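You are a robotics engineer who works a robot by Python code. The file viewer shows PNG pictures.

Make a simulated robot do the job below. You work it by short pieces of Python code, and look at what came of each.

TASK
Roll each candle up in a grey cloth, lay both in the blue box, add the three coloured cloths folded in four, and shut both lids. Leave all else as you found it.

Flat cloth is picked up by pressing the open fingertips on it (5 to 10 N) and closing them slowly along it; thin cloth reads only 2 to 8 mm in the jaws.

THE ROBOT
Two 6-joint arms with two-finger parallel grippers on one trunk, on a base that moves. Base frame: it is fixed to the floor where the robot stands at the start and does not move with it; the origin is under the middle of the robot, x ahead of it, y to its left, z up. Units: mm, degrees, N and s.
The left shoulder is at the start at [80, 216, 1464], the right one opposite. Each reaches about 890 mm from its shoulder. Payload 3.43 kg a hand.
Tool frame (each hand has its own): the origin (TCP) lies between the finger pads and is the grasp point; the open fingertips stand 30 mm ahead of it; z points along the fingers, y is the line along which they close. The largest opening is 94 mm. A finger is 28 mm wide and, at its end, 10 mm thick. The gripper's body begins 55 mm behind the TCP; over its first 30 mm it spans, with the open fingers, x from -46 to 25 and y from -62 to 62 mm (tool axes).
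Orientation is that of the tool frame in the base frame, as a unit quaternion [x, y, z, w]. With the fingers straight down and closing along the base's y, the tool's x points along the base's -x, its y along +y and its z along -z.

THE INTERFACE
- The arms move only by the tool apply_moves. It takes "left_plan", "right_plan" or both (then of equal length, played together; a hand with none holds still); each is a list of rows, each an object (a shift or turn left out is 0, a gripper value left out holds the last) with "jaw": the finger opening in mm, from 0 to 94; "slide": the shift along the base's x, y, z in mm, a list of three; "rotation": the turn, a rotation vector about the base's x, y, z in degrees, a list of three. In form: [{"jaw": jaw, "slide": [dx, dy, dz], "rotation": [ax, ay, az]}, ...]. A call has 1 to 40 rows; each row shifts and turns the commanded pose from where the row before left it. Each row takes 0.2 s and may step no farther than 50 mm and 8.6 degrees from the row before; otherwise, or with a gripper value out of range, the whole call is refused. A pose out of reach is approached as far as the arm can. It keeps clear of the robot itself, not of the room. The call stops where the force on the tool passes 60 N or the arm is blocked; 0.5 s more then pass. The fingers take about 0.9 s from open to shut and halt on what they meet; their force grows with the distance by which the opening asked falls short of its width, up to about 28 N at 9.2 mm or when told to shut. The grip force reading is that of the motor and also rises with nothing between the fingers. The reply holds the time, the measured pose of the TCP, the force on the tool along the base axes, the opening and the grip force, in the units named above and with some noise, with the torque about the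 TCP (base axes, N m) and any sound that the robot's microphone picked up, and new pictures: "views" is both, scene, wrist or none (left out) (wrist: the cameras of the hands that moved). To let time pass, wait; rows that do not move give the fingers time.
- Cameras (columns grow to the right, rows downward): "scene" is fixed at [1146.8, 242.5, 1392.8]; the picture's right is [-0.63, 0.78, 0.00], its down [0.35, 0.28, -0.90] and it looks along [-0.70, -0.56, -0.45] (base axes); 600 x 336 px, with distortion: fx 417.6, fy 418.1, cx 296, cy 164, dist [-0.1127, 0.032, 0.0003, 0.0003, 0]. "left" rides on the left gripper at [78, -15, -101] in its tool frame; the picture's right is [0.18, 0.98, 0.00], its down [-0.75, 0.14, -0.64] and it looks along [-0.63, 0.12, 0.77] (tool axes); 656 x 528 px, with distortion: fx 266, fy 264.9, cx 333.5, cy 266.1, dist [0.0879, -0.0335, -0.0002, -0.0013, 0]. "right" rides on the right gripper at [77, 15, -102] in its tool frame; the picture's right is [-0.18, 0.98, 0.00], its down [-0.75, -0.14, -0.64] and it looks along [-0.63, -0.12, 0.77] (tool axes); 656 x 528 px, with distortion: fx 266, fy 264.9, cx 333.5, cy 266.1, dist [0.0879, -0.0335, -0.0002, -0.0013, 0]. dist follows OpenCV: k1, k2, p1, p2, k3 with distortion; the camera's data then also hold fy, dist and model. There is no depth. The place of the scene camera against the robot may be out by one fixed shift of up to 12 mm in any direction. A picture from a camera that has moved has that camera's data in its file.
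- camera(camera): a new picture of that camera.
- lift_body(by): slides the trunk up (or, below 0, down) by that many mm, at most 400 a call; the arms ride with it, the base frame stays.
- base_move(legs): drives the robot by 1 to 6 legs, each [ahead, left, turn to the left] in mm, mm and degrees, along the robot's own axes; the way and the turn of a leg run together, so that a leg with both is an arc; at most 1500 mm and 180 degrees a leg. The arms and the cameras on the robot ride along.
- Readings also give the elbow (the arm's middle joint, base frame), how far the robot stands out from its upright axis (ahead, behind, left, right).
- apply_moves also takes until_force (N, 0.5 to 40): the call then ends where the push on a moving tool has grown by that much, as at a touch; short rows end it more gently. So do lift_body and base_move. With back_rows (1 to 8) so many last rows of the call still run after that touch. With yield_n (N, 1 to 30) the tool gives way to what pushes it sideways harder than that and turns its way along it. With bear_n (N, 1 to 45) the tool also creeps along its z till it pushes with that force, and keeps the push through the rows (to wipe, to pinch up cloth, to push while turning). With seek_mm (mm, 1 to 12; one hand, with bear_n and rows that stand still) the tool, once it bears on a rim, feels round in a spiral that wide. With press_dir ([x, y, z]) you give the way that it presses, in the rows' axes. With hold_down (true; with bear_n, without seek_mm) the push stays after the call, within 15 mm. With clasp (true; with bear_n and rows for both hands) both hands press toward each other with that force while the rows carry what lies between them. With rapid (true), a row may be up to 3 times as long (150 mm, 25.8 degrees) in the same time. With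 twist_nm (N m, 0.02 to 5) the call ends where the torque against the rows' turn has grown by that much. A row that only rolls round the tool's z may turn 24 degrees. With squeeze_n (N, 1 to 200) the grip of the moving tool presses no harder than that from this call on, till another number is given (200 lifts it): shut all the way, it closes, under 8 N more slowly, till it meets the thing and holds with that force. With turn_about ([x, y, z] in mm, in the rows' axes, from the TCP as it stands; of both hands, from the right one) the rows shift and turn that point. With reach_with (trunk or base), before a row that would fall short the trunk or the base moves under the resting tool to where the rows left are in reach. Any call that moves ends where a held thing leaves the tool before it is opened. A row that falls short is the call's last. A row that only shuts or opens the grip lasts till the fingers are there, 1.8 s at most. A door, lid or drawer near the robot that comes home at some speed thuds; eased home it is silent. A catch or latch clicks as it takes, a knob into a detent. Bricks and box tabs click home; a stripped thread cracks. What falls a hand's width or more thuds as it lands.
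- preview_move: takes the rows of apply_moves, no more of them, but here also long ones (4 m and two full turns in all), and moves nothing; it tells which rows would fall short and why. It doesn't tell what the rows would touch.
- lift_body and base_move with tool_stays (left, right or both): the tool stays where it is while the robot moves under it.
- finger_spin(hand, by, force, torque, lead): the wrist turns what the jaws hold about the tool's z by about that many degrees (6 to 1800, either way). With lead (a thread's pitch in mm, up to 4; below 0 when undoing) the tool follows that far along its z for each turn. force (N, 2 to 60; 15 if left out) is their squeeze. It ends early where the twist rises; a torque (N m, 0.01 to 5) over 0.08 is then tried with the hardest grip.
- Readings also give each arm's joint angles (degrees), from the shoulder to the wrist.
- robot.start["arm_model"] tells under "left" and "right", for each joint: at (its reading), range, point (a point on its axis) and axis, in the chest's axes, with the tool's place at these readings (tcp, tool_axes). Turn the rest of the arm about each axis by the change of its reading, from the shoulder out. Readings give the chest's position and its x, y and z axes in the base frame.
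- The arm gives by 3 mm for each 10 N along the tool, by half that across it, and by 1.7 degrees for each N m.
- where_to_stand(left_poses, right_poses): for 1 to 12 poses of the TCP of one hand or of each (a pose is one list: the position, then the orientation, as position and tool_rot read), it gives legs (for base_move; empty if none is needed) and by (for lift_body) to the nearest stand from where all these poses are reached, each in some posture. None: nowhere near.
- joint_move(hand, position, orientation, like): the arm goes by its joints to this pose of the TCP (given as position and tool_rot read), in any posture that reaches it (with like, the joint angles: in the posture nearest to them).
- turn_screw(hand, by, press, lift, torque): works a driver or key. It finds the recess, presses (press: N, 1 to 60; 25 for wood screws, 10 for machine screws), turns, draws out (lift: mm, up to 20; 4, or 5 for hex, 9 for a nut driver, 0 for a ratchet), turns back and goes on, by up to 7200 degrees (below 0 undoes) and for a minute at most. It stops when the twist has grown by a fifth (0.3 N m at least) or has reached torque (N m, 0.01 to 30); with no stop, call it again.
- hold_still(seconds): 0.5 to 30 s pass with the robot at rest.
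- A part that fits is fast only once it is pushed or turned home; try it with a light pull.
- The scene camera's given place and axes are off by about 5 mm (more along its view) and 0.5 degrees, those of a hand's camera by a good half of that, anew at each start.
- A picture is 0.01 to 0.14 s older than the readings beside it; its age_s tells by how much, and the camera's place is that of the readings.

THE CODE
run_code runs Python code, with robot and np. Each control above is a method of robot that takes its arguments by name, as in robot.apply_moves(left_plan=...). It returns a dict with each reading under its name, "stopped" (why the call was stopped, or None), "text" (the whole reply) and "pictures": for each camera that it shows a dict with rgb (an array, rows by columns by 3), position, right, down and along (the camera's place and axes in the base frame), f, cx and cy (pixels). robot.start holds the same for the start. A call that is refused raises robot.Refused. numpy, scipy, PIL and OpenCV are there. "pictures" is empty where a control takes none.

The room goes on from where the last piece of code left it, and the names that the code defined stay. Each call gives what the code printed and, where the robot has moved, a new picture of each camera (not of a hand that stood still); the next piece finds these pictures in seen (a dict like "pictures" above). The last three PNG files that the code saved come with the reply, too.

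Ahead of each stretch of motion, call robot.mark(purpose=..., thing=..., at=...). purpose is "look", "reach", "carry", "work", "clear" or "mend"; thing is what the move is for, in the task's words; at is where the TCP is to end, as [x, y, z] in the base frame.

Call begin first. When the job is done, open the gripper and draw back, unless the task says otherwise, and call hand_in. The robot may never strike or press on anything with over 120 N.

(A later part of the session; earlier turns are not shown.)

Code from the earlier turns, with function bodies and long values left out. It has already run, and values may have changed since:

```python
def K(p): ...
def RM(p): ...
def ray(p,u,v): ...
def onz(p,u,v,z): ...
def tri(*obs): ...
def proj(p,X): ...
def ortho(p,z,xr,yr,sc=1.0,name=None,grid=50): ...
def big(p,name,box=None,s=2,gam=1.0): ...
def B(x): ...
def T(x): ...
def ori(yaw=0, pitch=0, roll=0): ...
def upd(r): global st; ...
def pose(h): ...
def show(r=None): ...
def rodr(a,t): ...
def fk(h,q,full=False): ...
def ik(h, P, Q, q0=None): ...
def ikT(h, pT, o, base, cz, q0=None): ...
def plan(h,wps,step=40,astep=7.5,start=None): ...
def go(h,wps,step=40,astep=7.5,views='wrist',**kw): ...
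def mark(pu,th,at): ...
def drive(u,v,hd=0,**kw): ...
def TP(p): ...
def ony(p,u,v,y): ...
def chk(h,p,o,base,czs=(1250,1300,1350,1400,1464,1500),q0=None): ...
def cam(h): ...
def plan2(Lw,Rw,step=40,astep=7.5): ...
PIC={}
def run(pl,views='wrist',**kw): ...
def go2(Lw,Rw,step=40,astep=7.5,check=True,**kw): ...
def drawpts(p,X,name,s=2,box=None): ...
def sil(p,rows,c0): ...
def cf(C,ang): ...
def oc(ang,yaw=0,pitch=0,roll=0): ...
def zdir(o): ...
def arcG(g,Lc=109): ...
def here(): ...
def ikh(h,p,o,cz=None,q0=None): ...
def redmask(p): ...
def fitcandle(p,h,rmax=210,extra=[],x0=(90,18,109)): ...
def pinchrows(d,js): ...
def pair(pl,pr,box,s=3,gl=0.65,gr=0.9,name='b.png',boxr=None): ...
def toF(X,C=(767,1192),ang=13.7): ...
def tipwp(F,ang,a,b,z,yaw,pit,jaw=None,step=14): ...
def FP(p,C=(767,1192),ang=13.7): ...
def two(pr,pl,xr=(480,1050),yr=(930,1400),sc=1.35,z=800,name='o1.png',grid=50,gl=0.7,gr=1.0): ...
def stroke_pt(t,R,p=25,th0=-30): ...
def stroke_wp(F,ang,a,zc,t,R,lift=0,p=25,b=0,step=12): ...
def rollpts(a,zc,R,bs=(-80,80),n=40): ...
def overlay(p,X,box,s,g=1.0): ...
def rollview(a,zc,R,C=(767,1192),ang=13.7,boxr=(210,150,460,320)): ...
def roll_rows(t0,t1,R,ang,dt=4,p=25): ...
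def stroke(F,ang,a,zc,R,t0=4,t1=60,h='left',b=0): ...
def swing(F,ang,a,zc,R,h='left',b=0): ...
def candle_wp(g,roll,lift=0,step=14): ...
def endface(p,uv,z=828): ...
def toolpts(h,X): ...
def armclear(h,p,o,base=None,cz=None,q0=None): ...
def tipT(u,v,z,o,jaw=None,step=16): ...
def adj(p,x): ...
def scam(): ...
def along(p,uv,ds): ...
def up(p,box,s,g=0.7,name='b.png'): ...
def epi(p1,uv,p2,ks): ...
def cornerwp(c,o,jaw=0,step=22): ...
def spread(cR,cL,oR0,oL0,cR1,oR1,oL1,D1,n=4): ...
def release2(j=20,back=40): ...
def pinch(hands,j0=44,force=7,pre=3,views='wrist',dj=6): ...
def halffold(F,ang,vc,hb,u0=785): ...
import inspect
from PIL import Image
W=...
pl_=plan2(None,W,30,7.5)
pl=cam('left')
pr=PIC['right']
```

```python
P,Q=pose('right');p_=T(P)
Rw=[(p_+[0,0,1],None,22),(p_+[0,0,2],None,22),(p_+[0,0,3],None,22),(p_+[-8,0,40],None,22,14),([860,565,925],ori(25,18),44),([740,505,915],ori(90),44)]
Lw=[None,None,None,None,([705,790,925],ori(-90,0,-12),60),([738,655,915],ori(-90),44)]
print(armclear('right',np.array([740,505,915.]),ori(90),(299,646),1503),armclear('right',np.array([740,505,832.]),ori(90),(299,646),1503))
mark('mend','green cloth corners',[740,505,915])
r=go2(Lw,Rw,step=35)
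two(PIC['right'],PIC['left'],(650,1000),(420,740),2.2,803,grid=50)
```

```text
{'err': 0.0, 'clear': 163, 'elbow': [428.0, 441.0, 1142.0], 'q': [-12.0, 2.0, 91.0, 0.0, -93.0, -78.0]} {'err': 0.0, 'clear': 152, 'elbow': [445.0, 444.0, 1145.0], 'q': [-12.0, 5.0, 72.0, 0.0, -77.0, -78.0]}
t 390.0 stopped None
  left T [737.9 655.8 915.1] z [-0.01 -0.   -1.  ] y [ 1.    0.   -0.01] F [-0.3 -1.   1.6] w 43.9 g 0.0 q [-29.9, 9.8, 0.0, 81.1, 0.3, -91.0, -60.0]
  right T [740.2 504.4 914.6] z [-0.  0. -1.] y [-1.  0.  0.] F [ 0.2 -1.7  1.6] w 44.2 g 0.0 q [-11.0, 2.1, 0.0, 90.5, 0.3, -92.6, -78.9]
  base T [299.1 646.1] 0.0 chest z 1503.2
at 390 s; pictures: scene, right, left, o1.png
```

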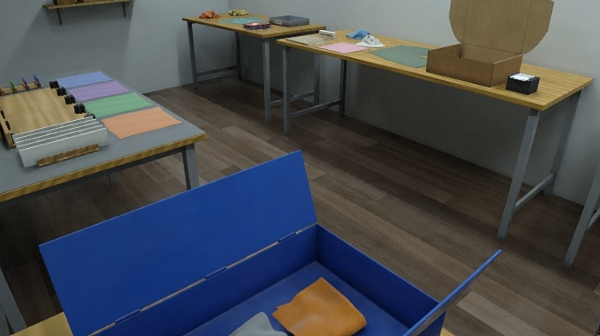

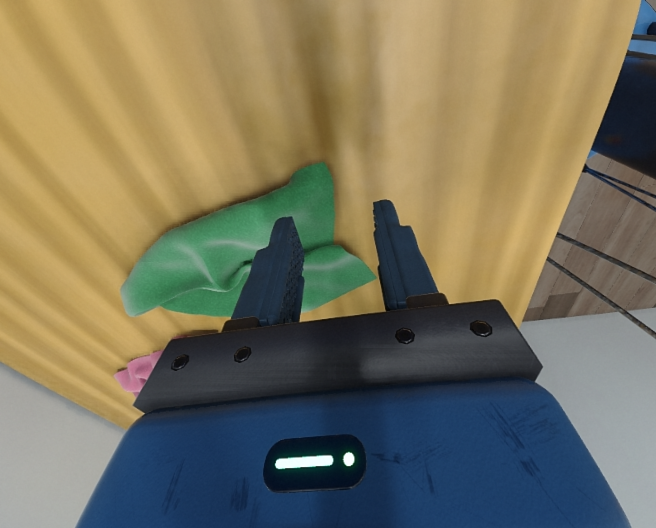

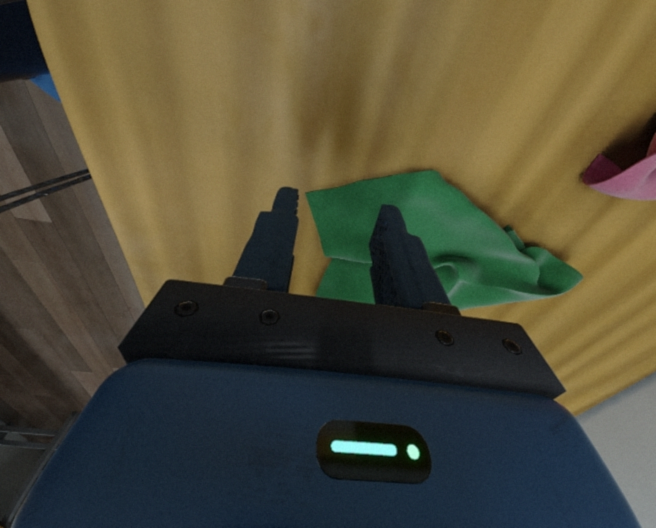

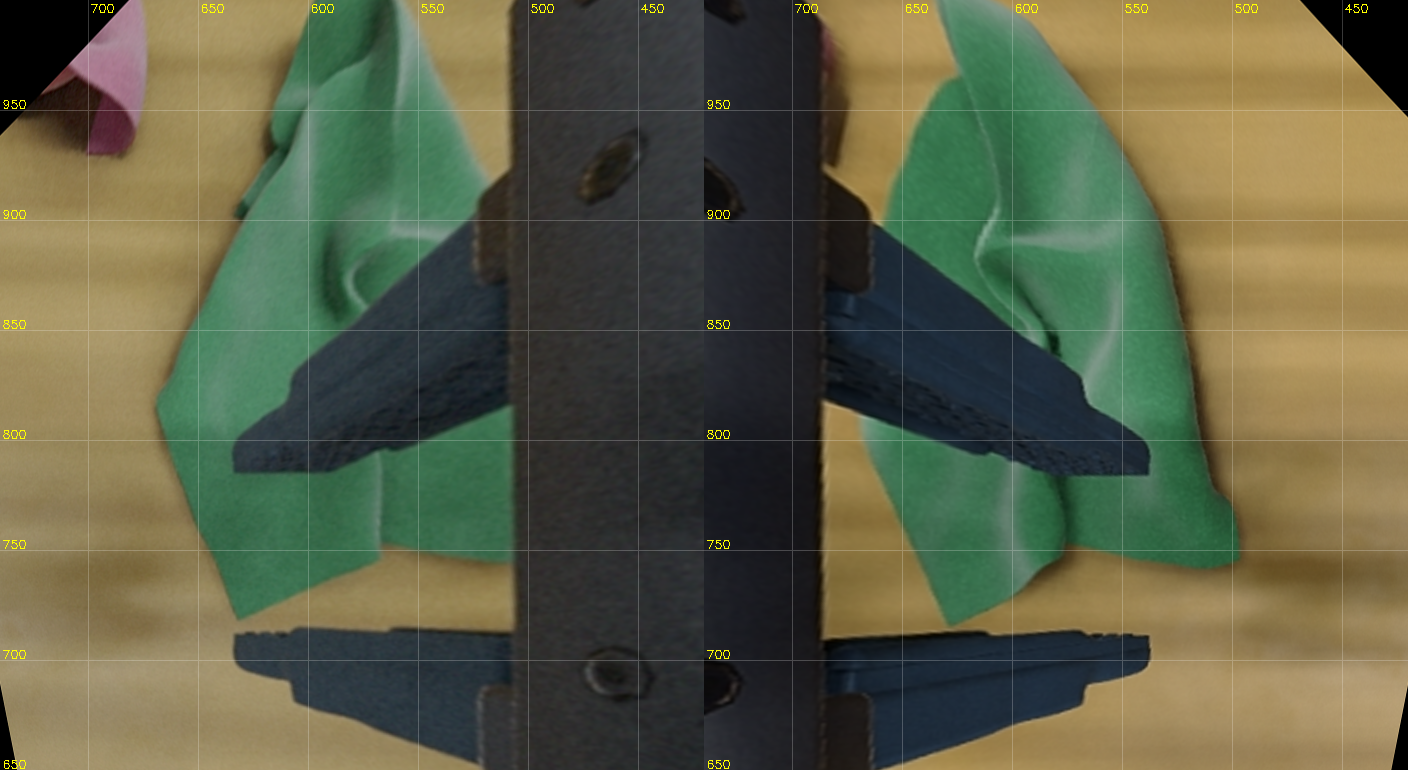

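```python
pr=cam('right');pl=cam('left')
big(pr,'b.png',(200,140,400,320),6,0.8)
big(pl,'c.png',(290,150,480,320),6,0.6)
```

```text
at 390 s; pictures: b.png, c.png
```

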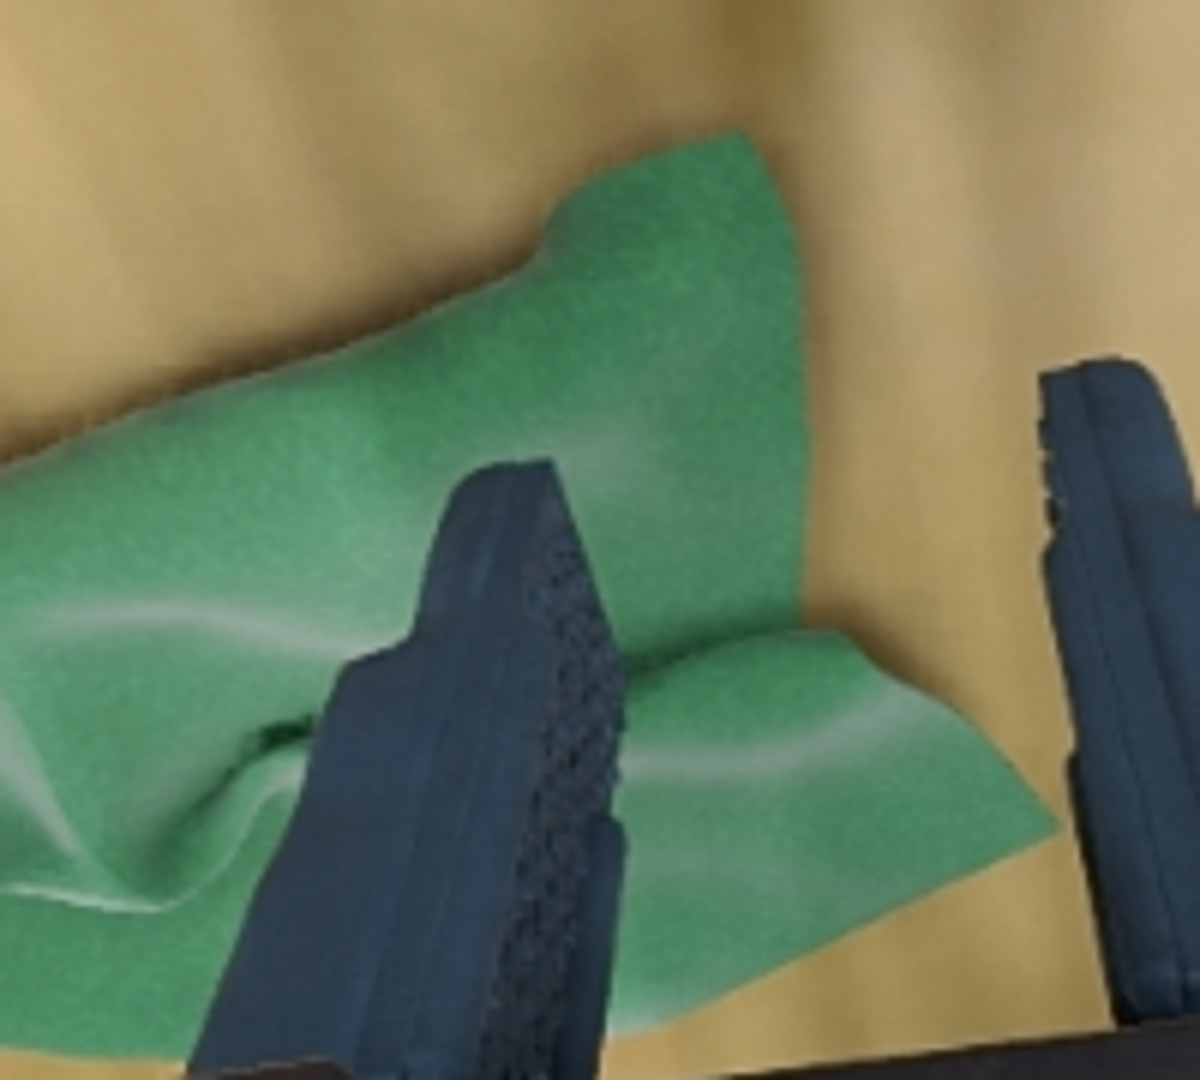

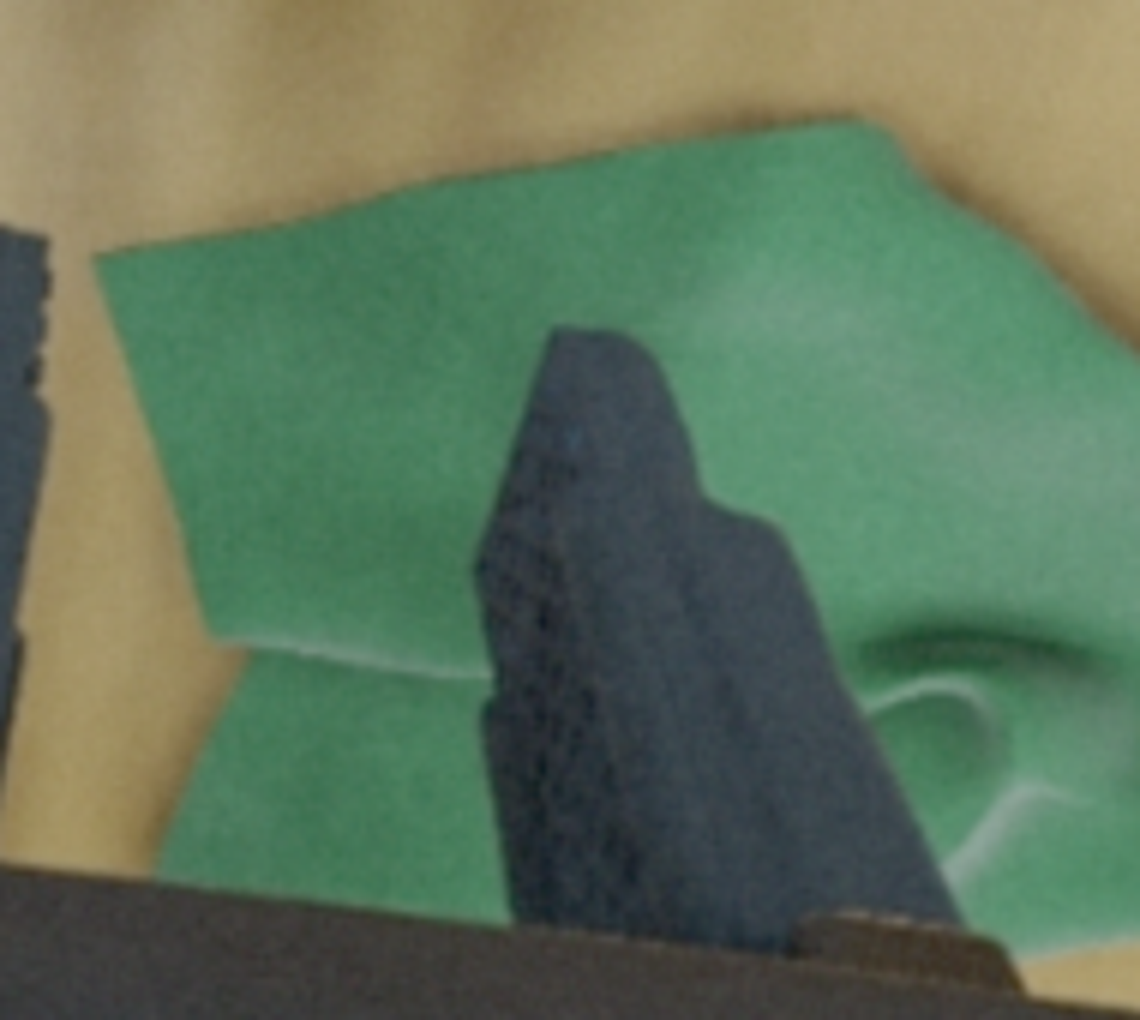

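```python
c=tri((pl,290+95/6,150+256/6),(pr,200+1060/6,140+828/6));print(c)
a=np.radians(21.5);e1=np.array([np.cos(a),np.sin(a)]);e2=np.array([np.sin(a),-np.cos(a)])
g=np.array([718,631])+25*e1+15*e2;print(g)
Lw=[([*g,880],oc(21.5,-90),42),([*g,834.5],oc(21.5,-90),42,16)]
pl_=plan2(Lw,None,30,7.5);print(robot.preview_move(**pl_)['text'][:400])
```

```text
(array([717. , 630.9, 801.1]), [1.9, 1.9])
[746.7579576  626.20626715]
every row is in reach
at 390 s; pictures: scene
```

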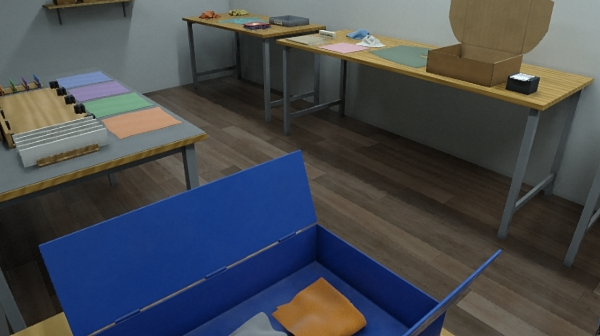

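```python
mark('mend','green cloth corner',[*g,832])
r=go2(Lw,[([740,480,915],None,44),None],step=25,views='none')
r=pinch(['left'],j0=42,force=7)
up(PIC['left'],(230,100,470,330),4,0.6)
```

```text
t 391.6 stopped None
  left T [746.8 625.7 833.8] z [ 0.  0. -1.] y [0.93 0.36 0.  ] F [-0.4 -0.3  0.4] w 40.9 g 0.2 q [-32.9, 17.9, 0.0, 54.7, 0.0, -72.5, -35.8]
  right T [739.8 480.7 914.8] z [-0.  0. -1.] y [-1.  0.  0.] F [-0.1  0.3  0.3] w 44.2 g 0.0 q [-7.4, 1.4, 0.0, 91.4, 0.3, -92.8, -82.4]
  base T [299.1 646.1] 0.0 chest z 1503.2
t 400.9 stopped None
  left T [747.6 625.2 831.8] z [ 0.  0. -1.] y [0.93 0.36 0.01] F [ 0.6 -0.4  7.3] w 2.5 g 28.1 q [-33.0, 18.4, 0.0, 53.5, -0.3, -71.7, -35.5]
  right T [739.4 480.4 915.3] z [-0.  0. -1.] y [-1.  0.  0.] F [-0.5 -0.   0.5] w 44.2 g 0.0 q [-7.3, 1.4, 0.0, 91.4, 0.3, -92.8, -82.5]
  base T [299.1 646.1] 0.0 chest z 1503.2
at 401 s; pictures: scene, right, left, b.png
```

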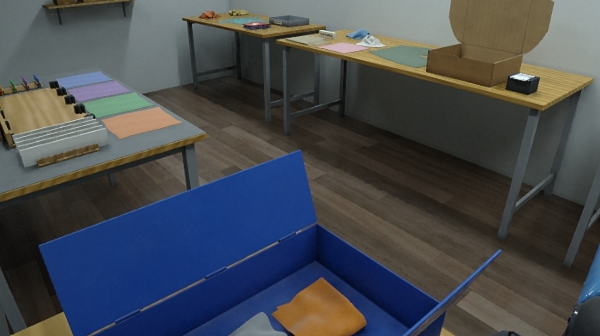

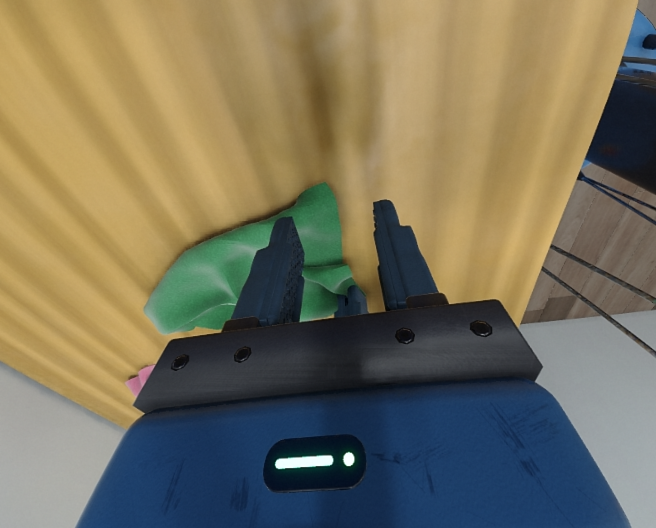

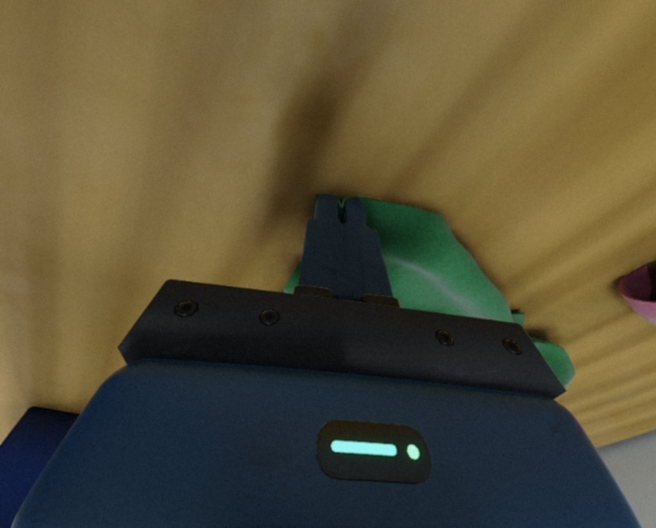

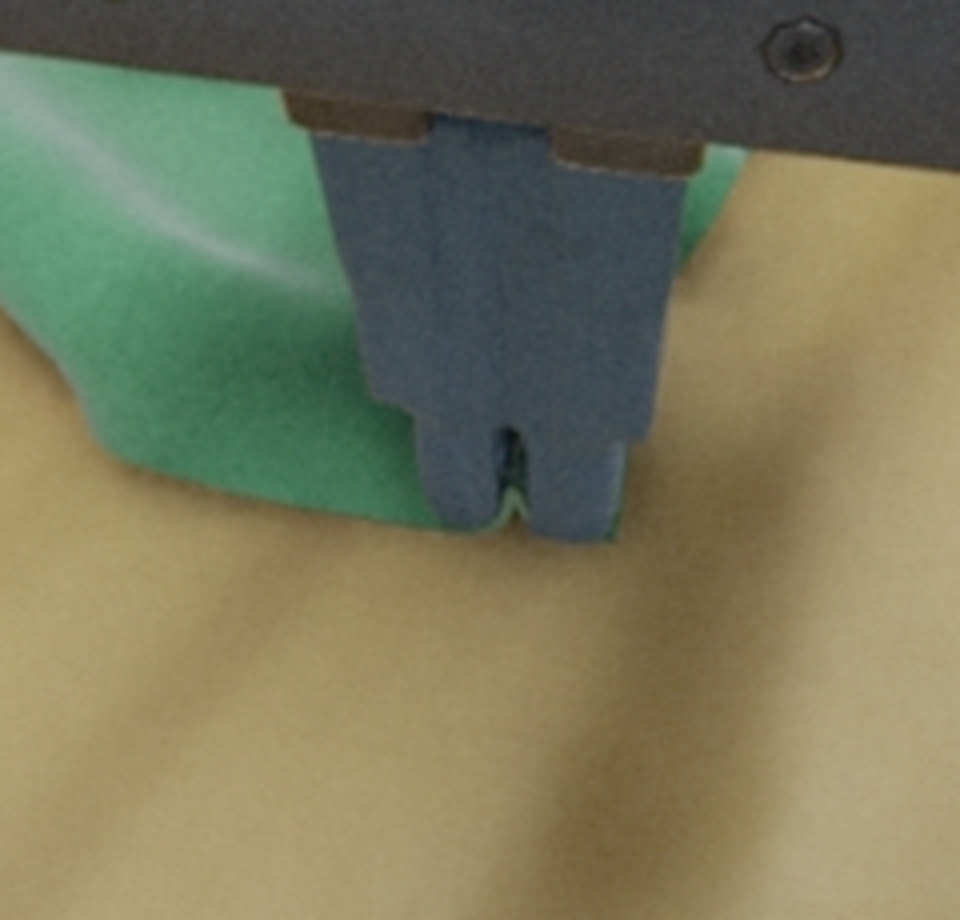

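```python
mark('mend','green cloth',[700,835,848])
Lw=[([745,640,845],oc(19,-90),0,14),([700,835,848],ori(-90),0,20)]
Rw=[None,([725,570,915],ori(90),44)]
r=go2(Lw,Rw,step=25)
two(PIC['right'],PIC['left'],(620,1000),(500,880),1.9,803,grid=50)
```

```text
t 404.0 stopped None
  left T [699.  836.5 845.4] z [-0.01 -0.   -1.  ] y [ 1.   -0.   -0.01] F [-0.9 -0.8  1.7] w 2.5 g 28.3 q [-4.9, -3.3, 0.0, 83.8, 0.2, -81.0, -85.2]
  right T [725.8 570.1 915.5] z [ 0. -0. -1.] y [-1. -0. -0.] F [-0.5 -0.8  0.5] w 44.2 g 0.1 q [-21.6, 2.7, 0.0, 89.9, -0.1, -92.5, -68.6]
  base T [299.1 646.1] 0.0 chest z 1503.2
at 404 s; pictures: scene, right, left, o1.png
```

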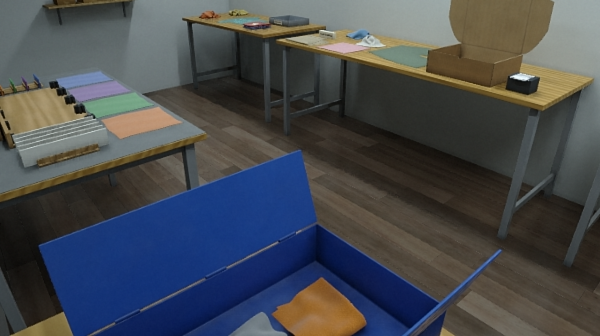

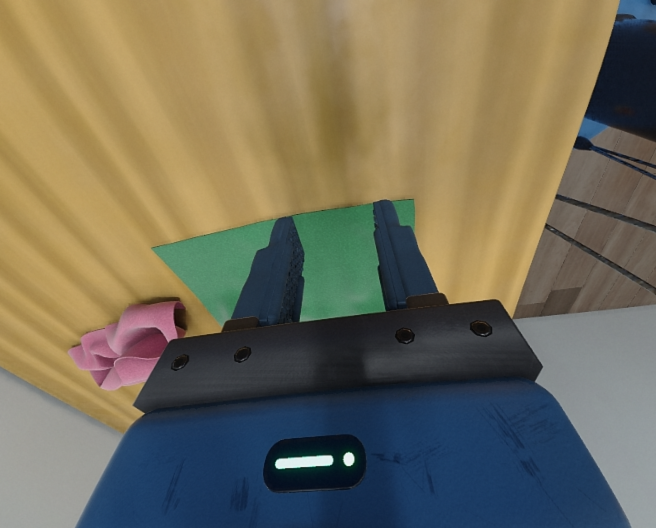

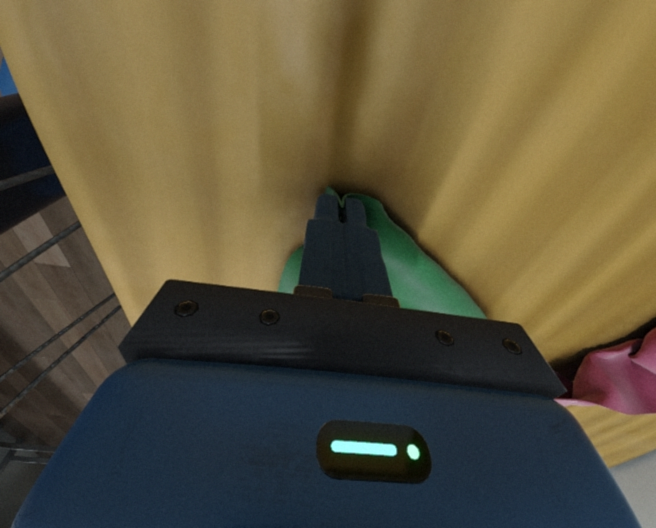

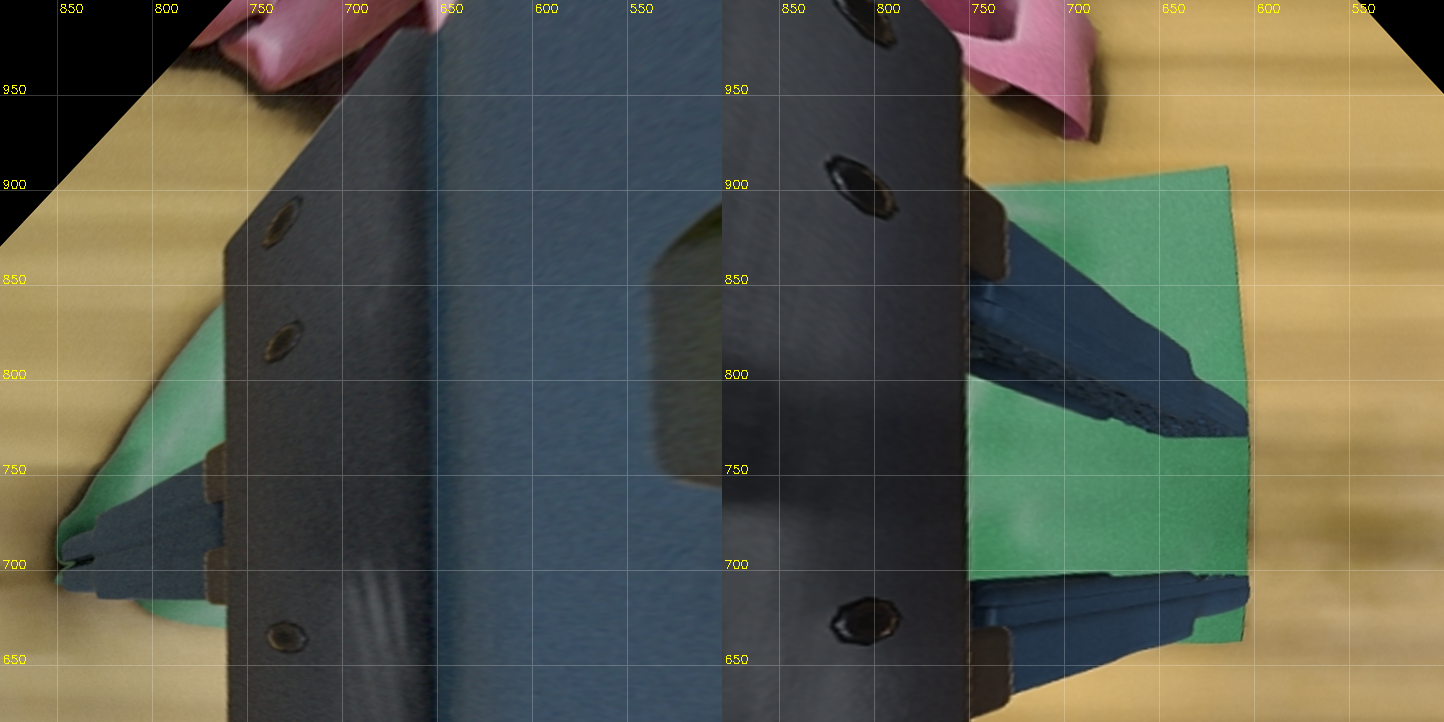

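```python
print(onz(PIC['right'],414.5,199,802))
mark('mend','green cloth corner',[688,620,832])
r=go2(None,[([692,612,870],ori(90),42),([688,620.5,834.5],ori(90),42,16)],step=25,views='none')
r=pinch(['right'],j0=42,force=7)
up(PIC['right'],(230,100,470,330),4,0.9)
```

```text
[661.59602786 607.8106944  802.        ]
t 405.5 stopped None
  left T [699.3 836.  845.3] z [-0.01 -0.   -1.  ] y [ 1.    0.   -0.01] F [-0.8 -0.8  1.8] w 2.5 g 27.4 q [-4.9, -3.3, 0.0, 83.8, 0.1, -80.9, -85.1]
  right T [688.1 620.5 834.2] z [ 0. -0. -1.] y [-1. -0. -0.] F [ 0.8 -1.8  1.6] w 41.2 g 0.0 q [-31.3, 3.6, 0.0, 74.0, -0.2, -77.6, -58.8]
  base T [299.1 646.1] 0.0 chest z 1503.2
t 414.4 stopped None
  left T [698.8 835.9 845.6] z [-0.01 -0.   -1.  ] y [ 1.    0.   -0.01] F [-0.8 -0.6  1.6] w 2.5 g 28.2 q [-4.9, -3.3, 0.0, 83.8, 0.1, -80.9, -85.1]
  right T [688.9 621.  831.9] z [-0. -0. -1.] y [-1.  0.  0.] F [-0.2 -0.5  9.2] w 2.5 g 28.2 q [-31.1, 4.1, 0.0, 72.9, 0.1, -77.1, -58.8]
  base T [299.1 646.1] 0.0 chest z 1503.3
at 414 s; pictures: scene, right, b.png
```

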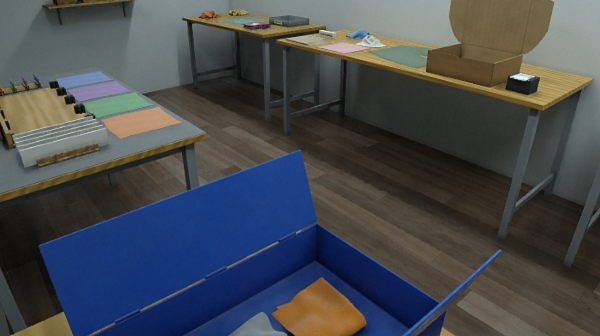

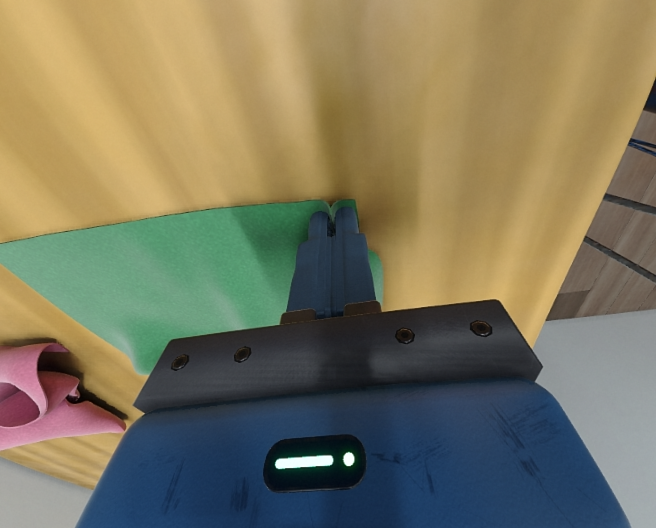

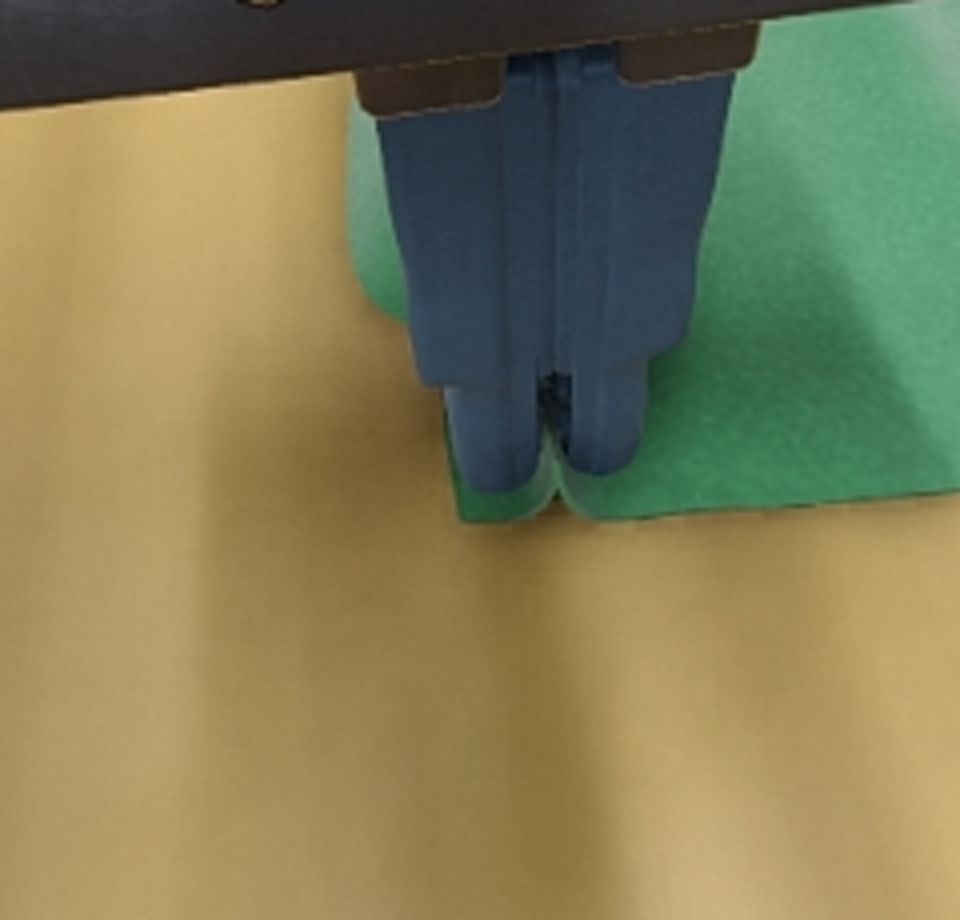

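```python
vc=660;hb=106
Lw=[([705,832,880],ori(-90,0),0,18),([770,805,990],ori(-90,5),0,28),([835,vc+hb,1075],ori(-90,8),0,28)]
Rw=[([700,620,880],ori(90,0),0,18),([770,593,990],ori(90,5),0,28),([835,vc-hb,1075],ori(90,8),0,28)]
mark('mend','green cloth',[835,vc-hb,1075])
r=go2(Lw,Rw,step=28)
if r: pair(PIC['left'],PIC['right'],(150,0,520,330),2.2)
```

```text
t 417.6 stopped None
  left T [ 834.8  765.9 1075.2] z [ 0.14  0.   -0.99] y [0.99 0.   0.14] F [-1.2 -1.6  0.6] w 2.5 g 28.1 q [-13.0, 16.6, 0.0, 100.5, -2.1, -109.2, -77.7]
  right T [ 834.2  552.8 1072. ] z [ 0.14 -0.   -0.99] y [-0.99 -0.   -0.14] F [-0.7 -0.6  1.9] w 2.5 g 28.0 q [-15.7, 17.3, 0.0, 98.9, -2.3, -108.6, -75.4]
  base T [299.2 646.1] 0.0 chest z 1503.2
at 419 s; pictures: scene, right, left, b.png
```

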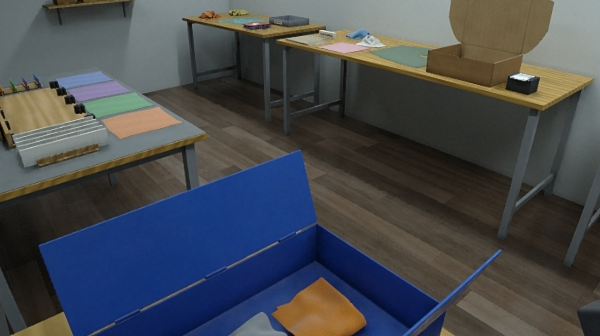

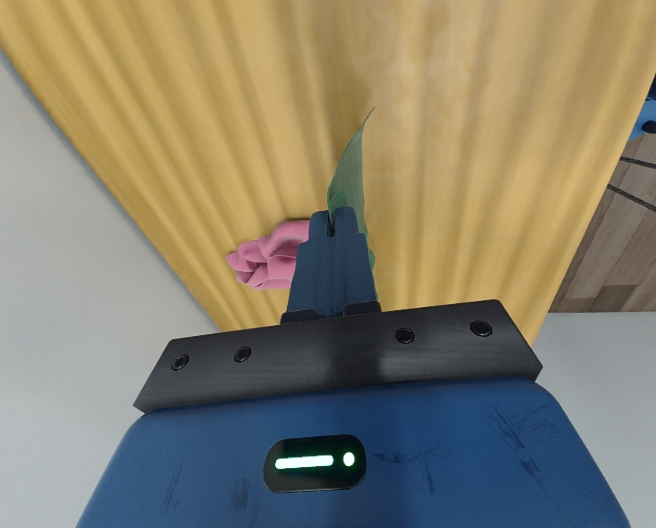

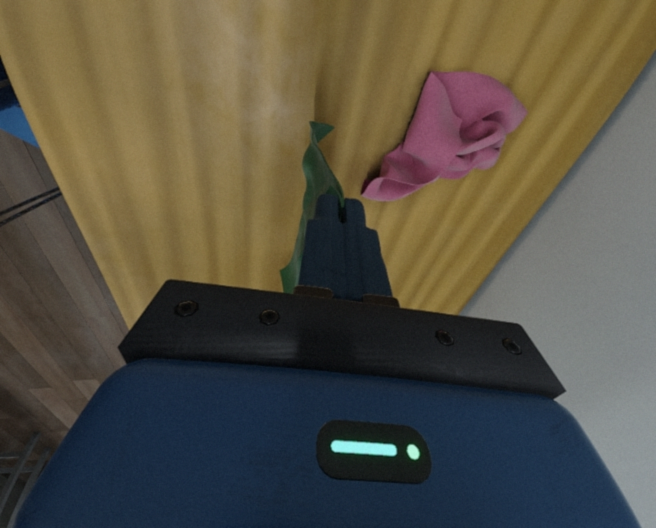

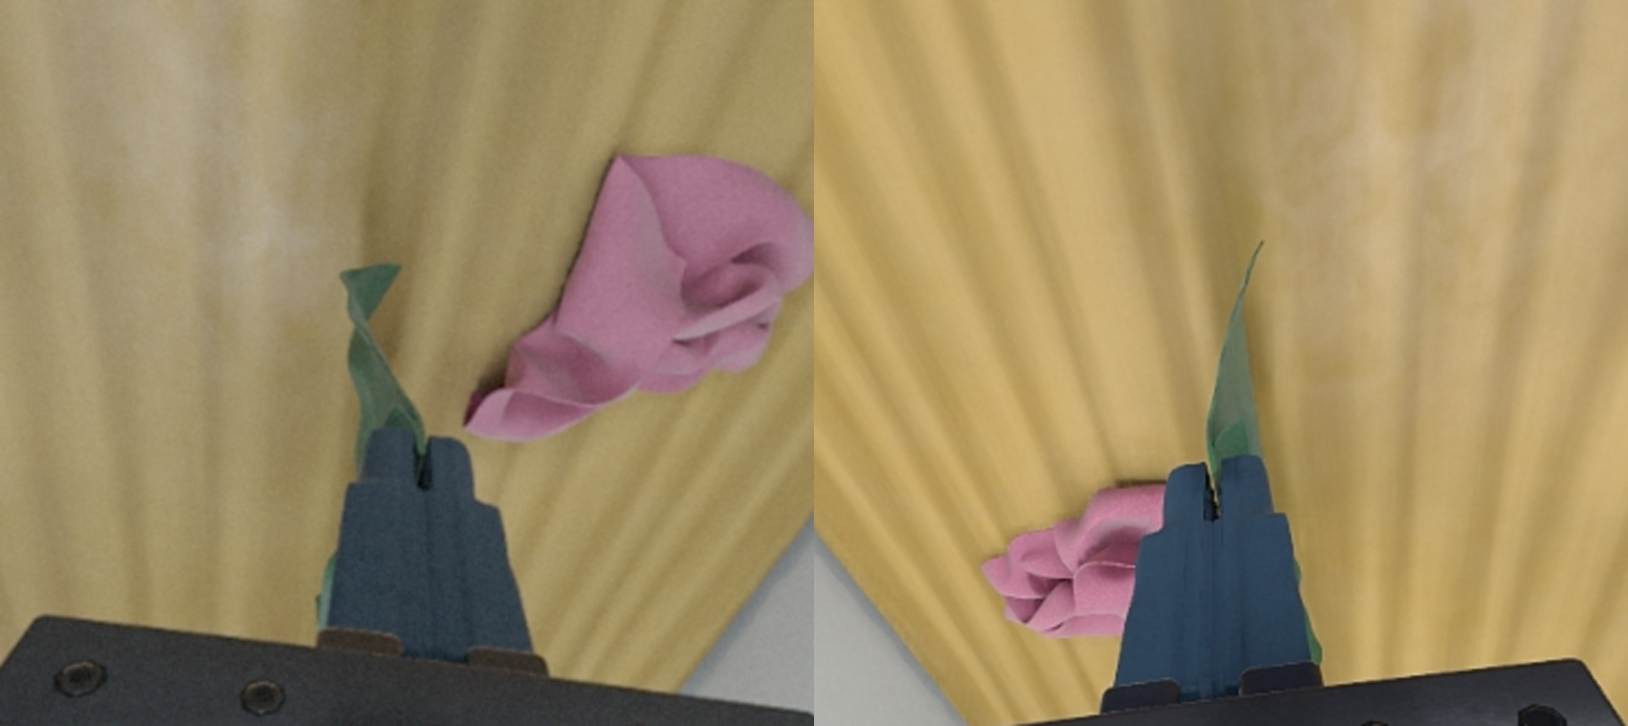

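```python
PK1=(PIC['left'],PIC['right'])
path=[(812,1030,9),(760,985,11),(700,932,14),(640,882,17),(605,858,18)]
Lw=[tipT(u,vc+hb,z,ori(-90,p),0,22) for u,z,p in path];Rw=[tipT(u,vc-hb,z,ori(90,p),0,22) for u,z,p in path]
mark('work','green cloth',Rw[-1][0])
r=go2(Lw,Rw,step=22)
if r: two(PIC['right'],PIC['left'],(580,900),(500,820),2.2,801,grid=50)
```

```text
t 424.0 stopped None
  left T [595.7 766.2 886.4] z [ 0.3  -0.   -0.95] y [ 0.95 -0.    0.3 ] F [-0.1  0.1  0.8] w 2.5 g 28.2 q [-32.3, -26.2, 0.0, 108.4, -10.1, -67.4, -55.1]
  right T [595.1 553.7 886.8] z [ 0.31 -0.   -0.95] y [-0.95  0.   -0.31] F [-0.1 -0.6  1.7] w 2.5 g 28.0 q [-38.2, -24.3, 0.0, 107.2, -11.7, -69.2, -48.8]
  base T [299.1 646.1] 0.0 chest z 1503.2
at 424 s; pictures: scene, right, left, o1.png
```

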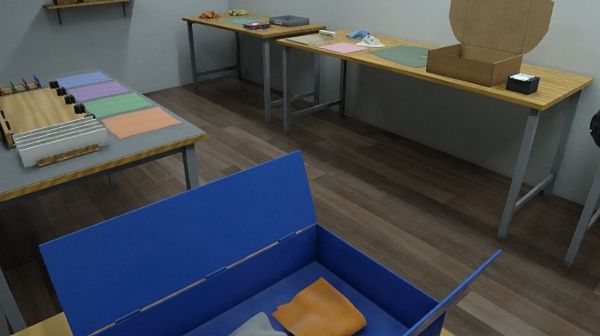

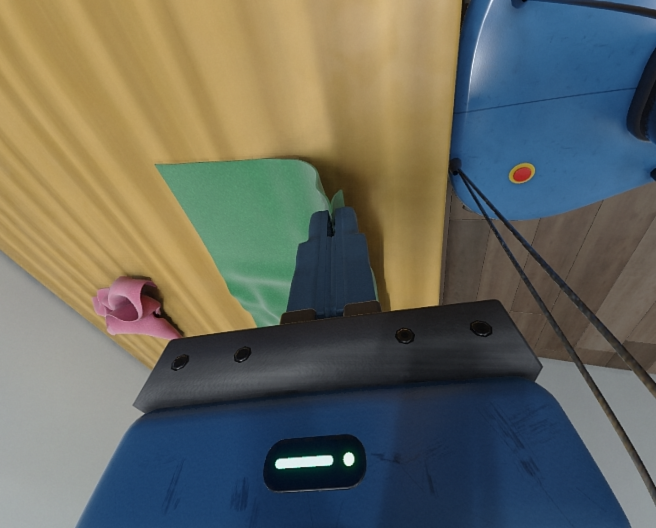

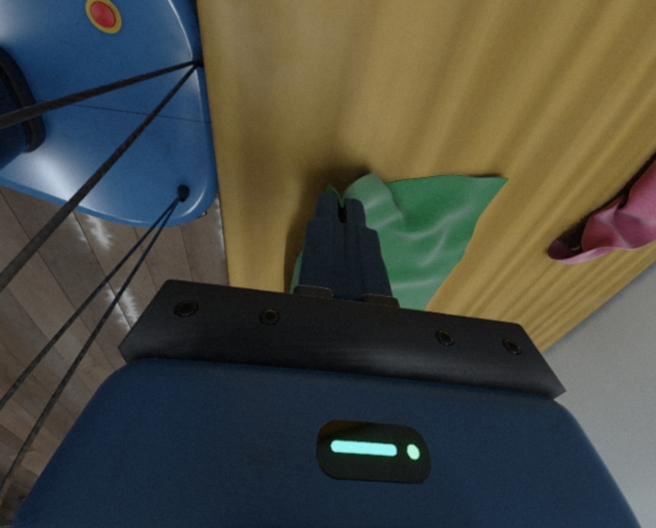

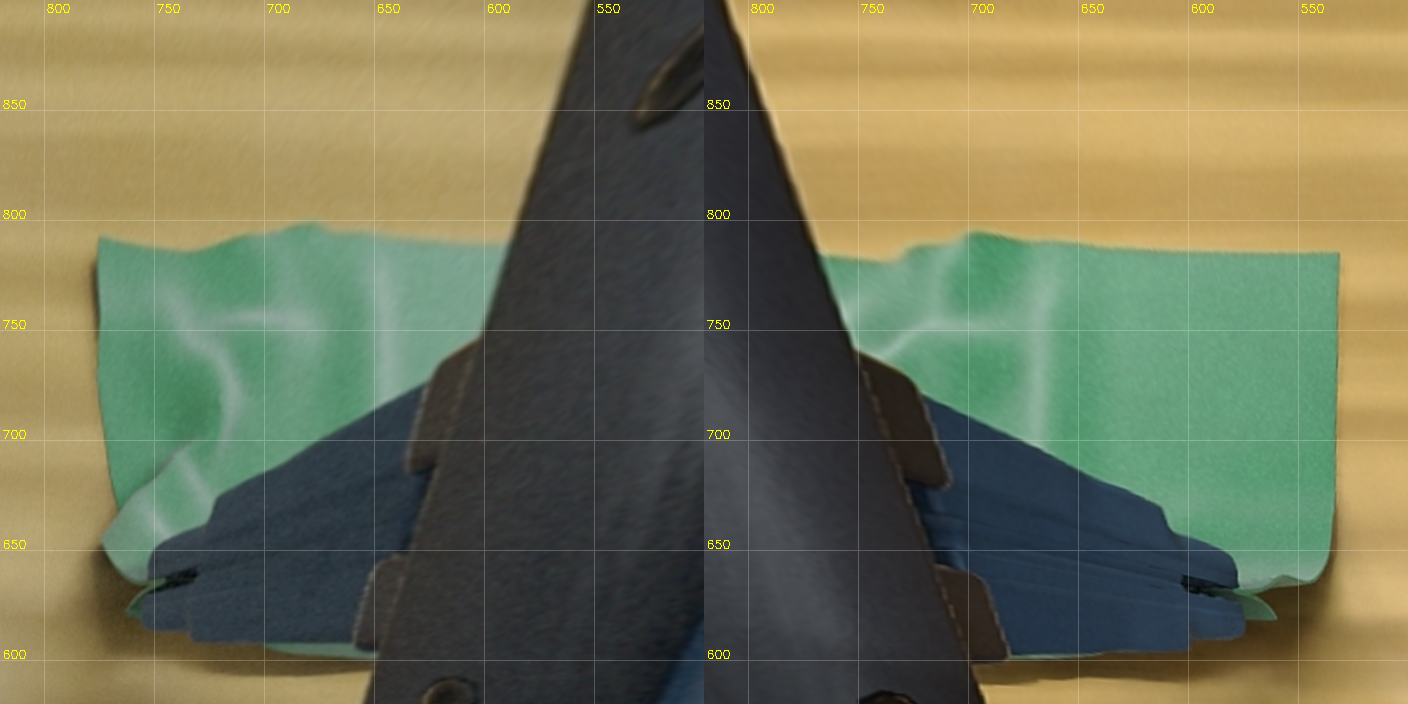

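```python
vc=655;hb=107
path=[(630,878,12),(668,884,4),(708,866,-5),(740,838,-13),(755,818,-18)]
Lw=[tipT(u,vc+hb,z,ori(-90,p),0,16) for u,z,p in path];Rw=[tipT(u,vc-hb,z,ori(90,p),0,16) for u,z,p in path]
mark('work','green cloth folded in half',Rw[-1][0])
r=go2(Lw,Rw,step=16)
if r:
    two(PIC['right'],PIC['left'],(600,860),(500,820),2.2,803,grid=50)
    pair(PIC['left'],PIC['right'],(200,100,470,330),3)
```

```text
t 427.8 stopped None
  left T [764.1 762.  846.8] z [-0.3   0.   -0.95] y [ 0.95 -0.   -0.3 ] F [-0.5 -2.   0.5] w 2.5 g 27.9 q [-12.9, 22.3, 0.0, 48.4, 3.7, -87.9, -77.8]
  right T [763.7 548.2 846.2] z [-0.3   0.   -0.95] y [-0.95  0.    0.3 ] F [ 0.9 -1.9  0.8] w 2.5 g 28.2 q [-14.3, 23.0, 0.0, 47.1, 4.6, -87.2, -76.5]
  base T [299.2 646.1] 0.0 chest z 1503.2
at 428 s; pictures: scene, right, left, o1.png, b.png
```

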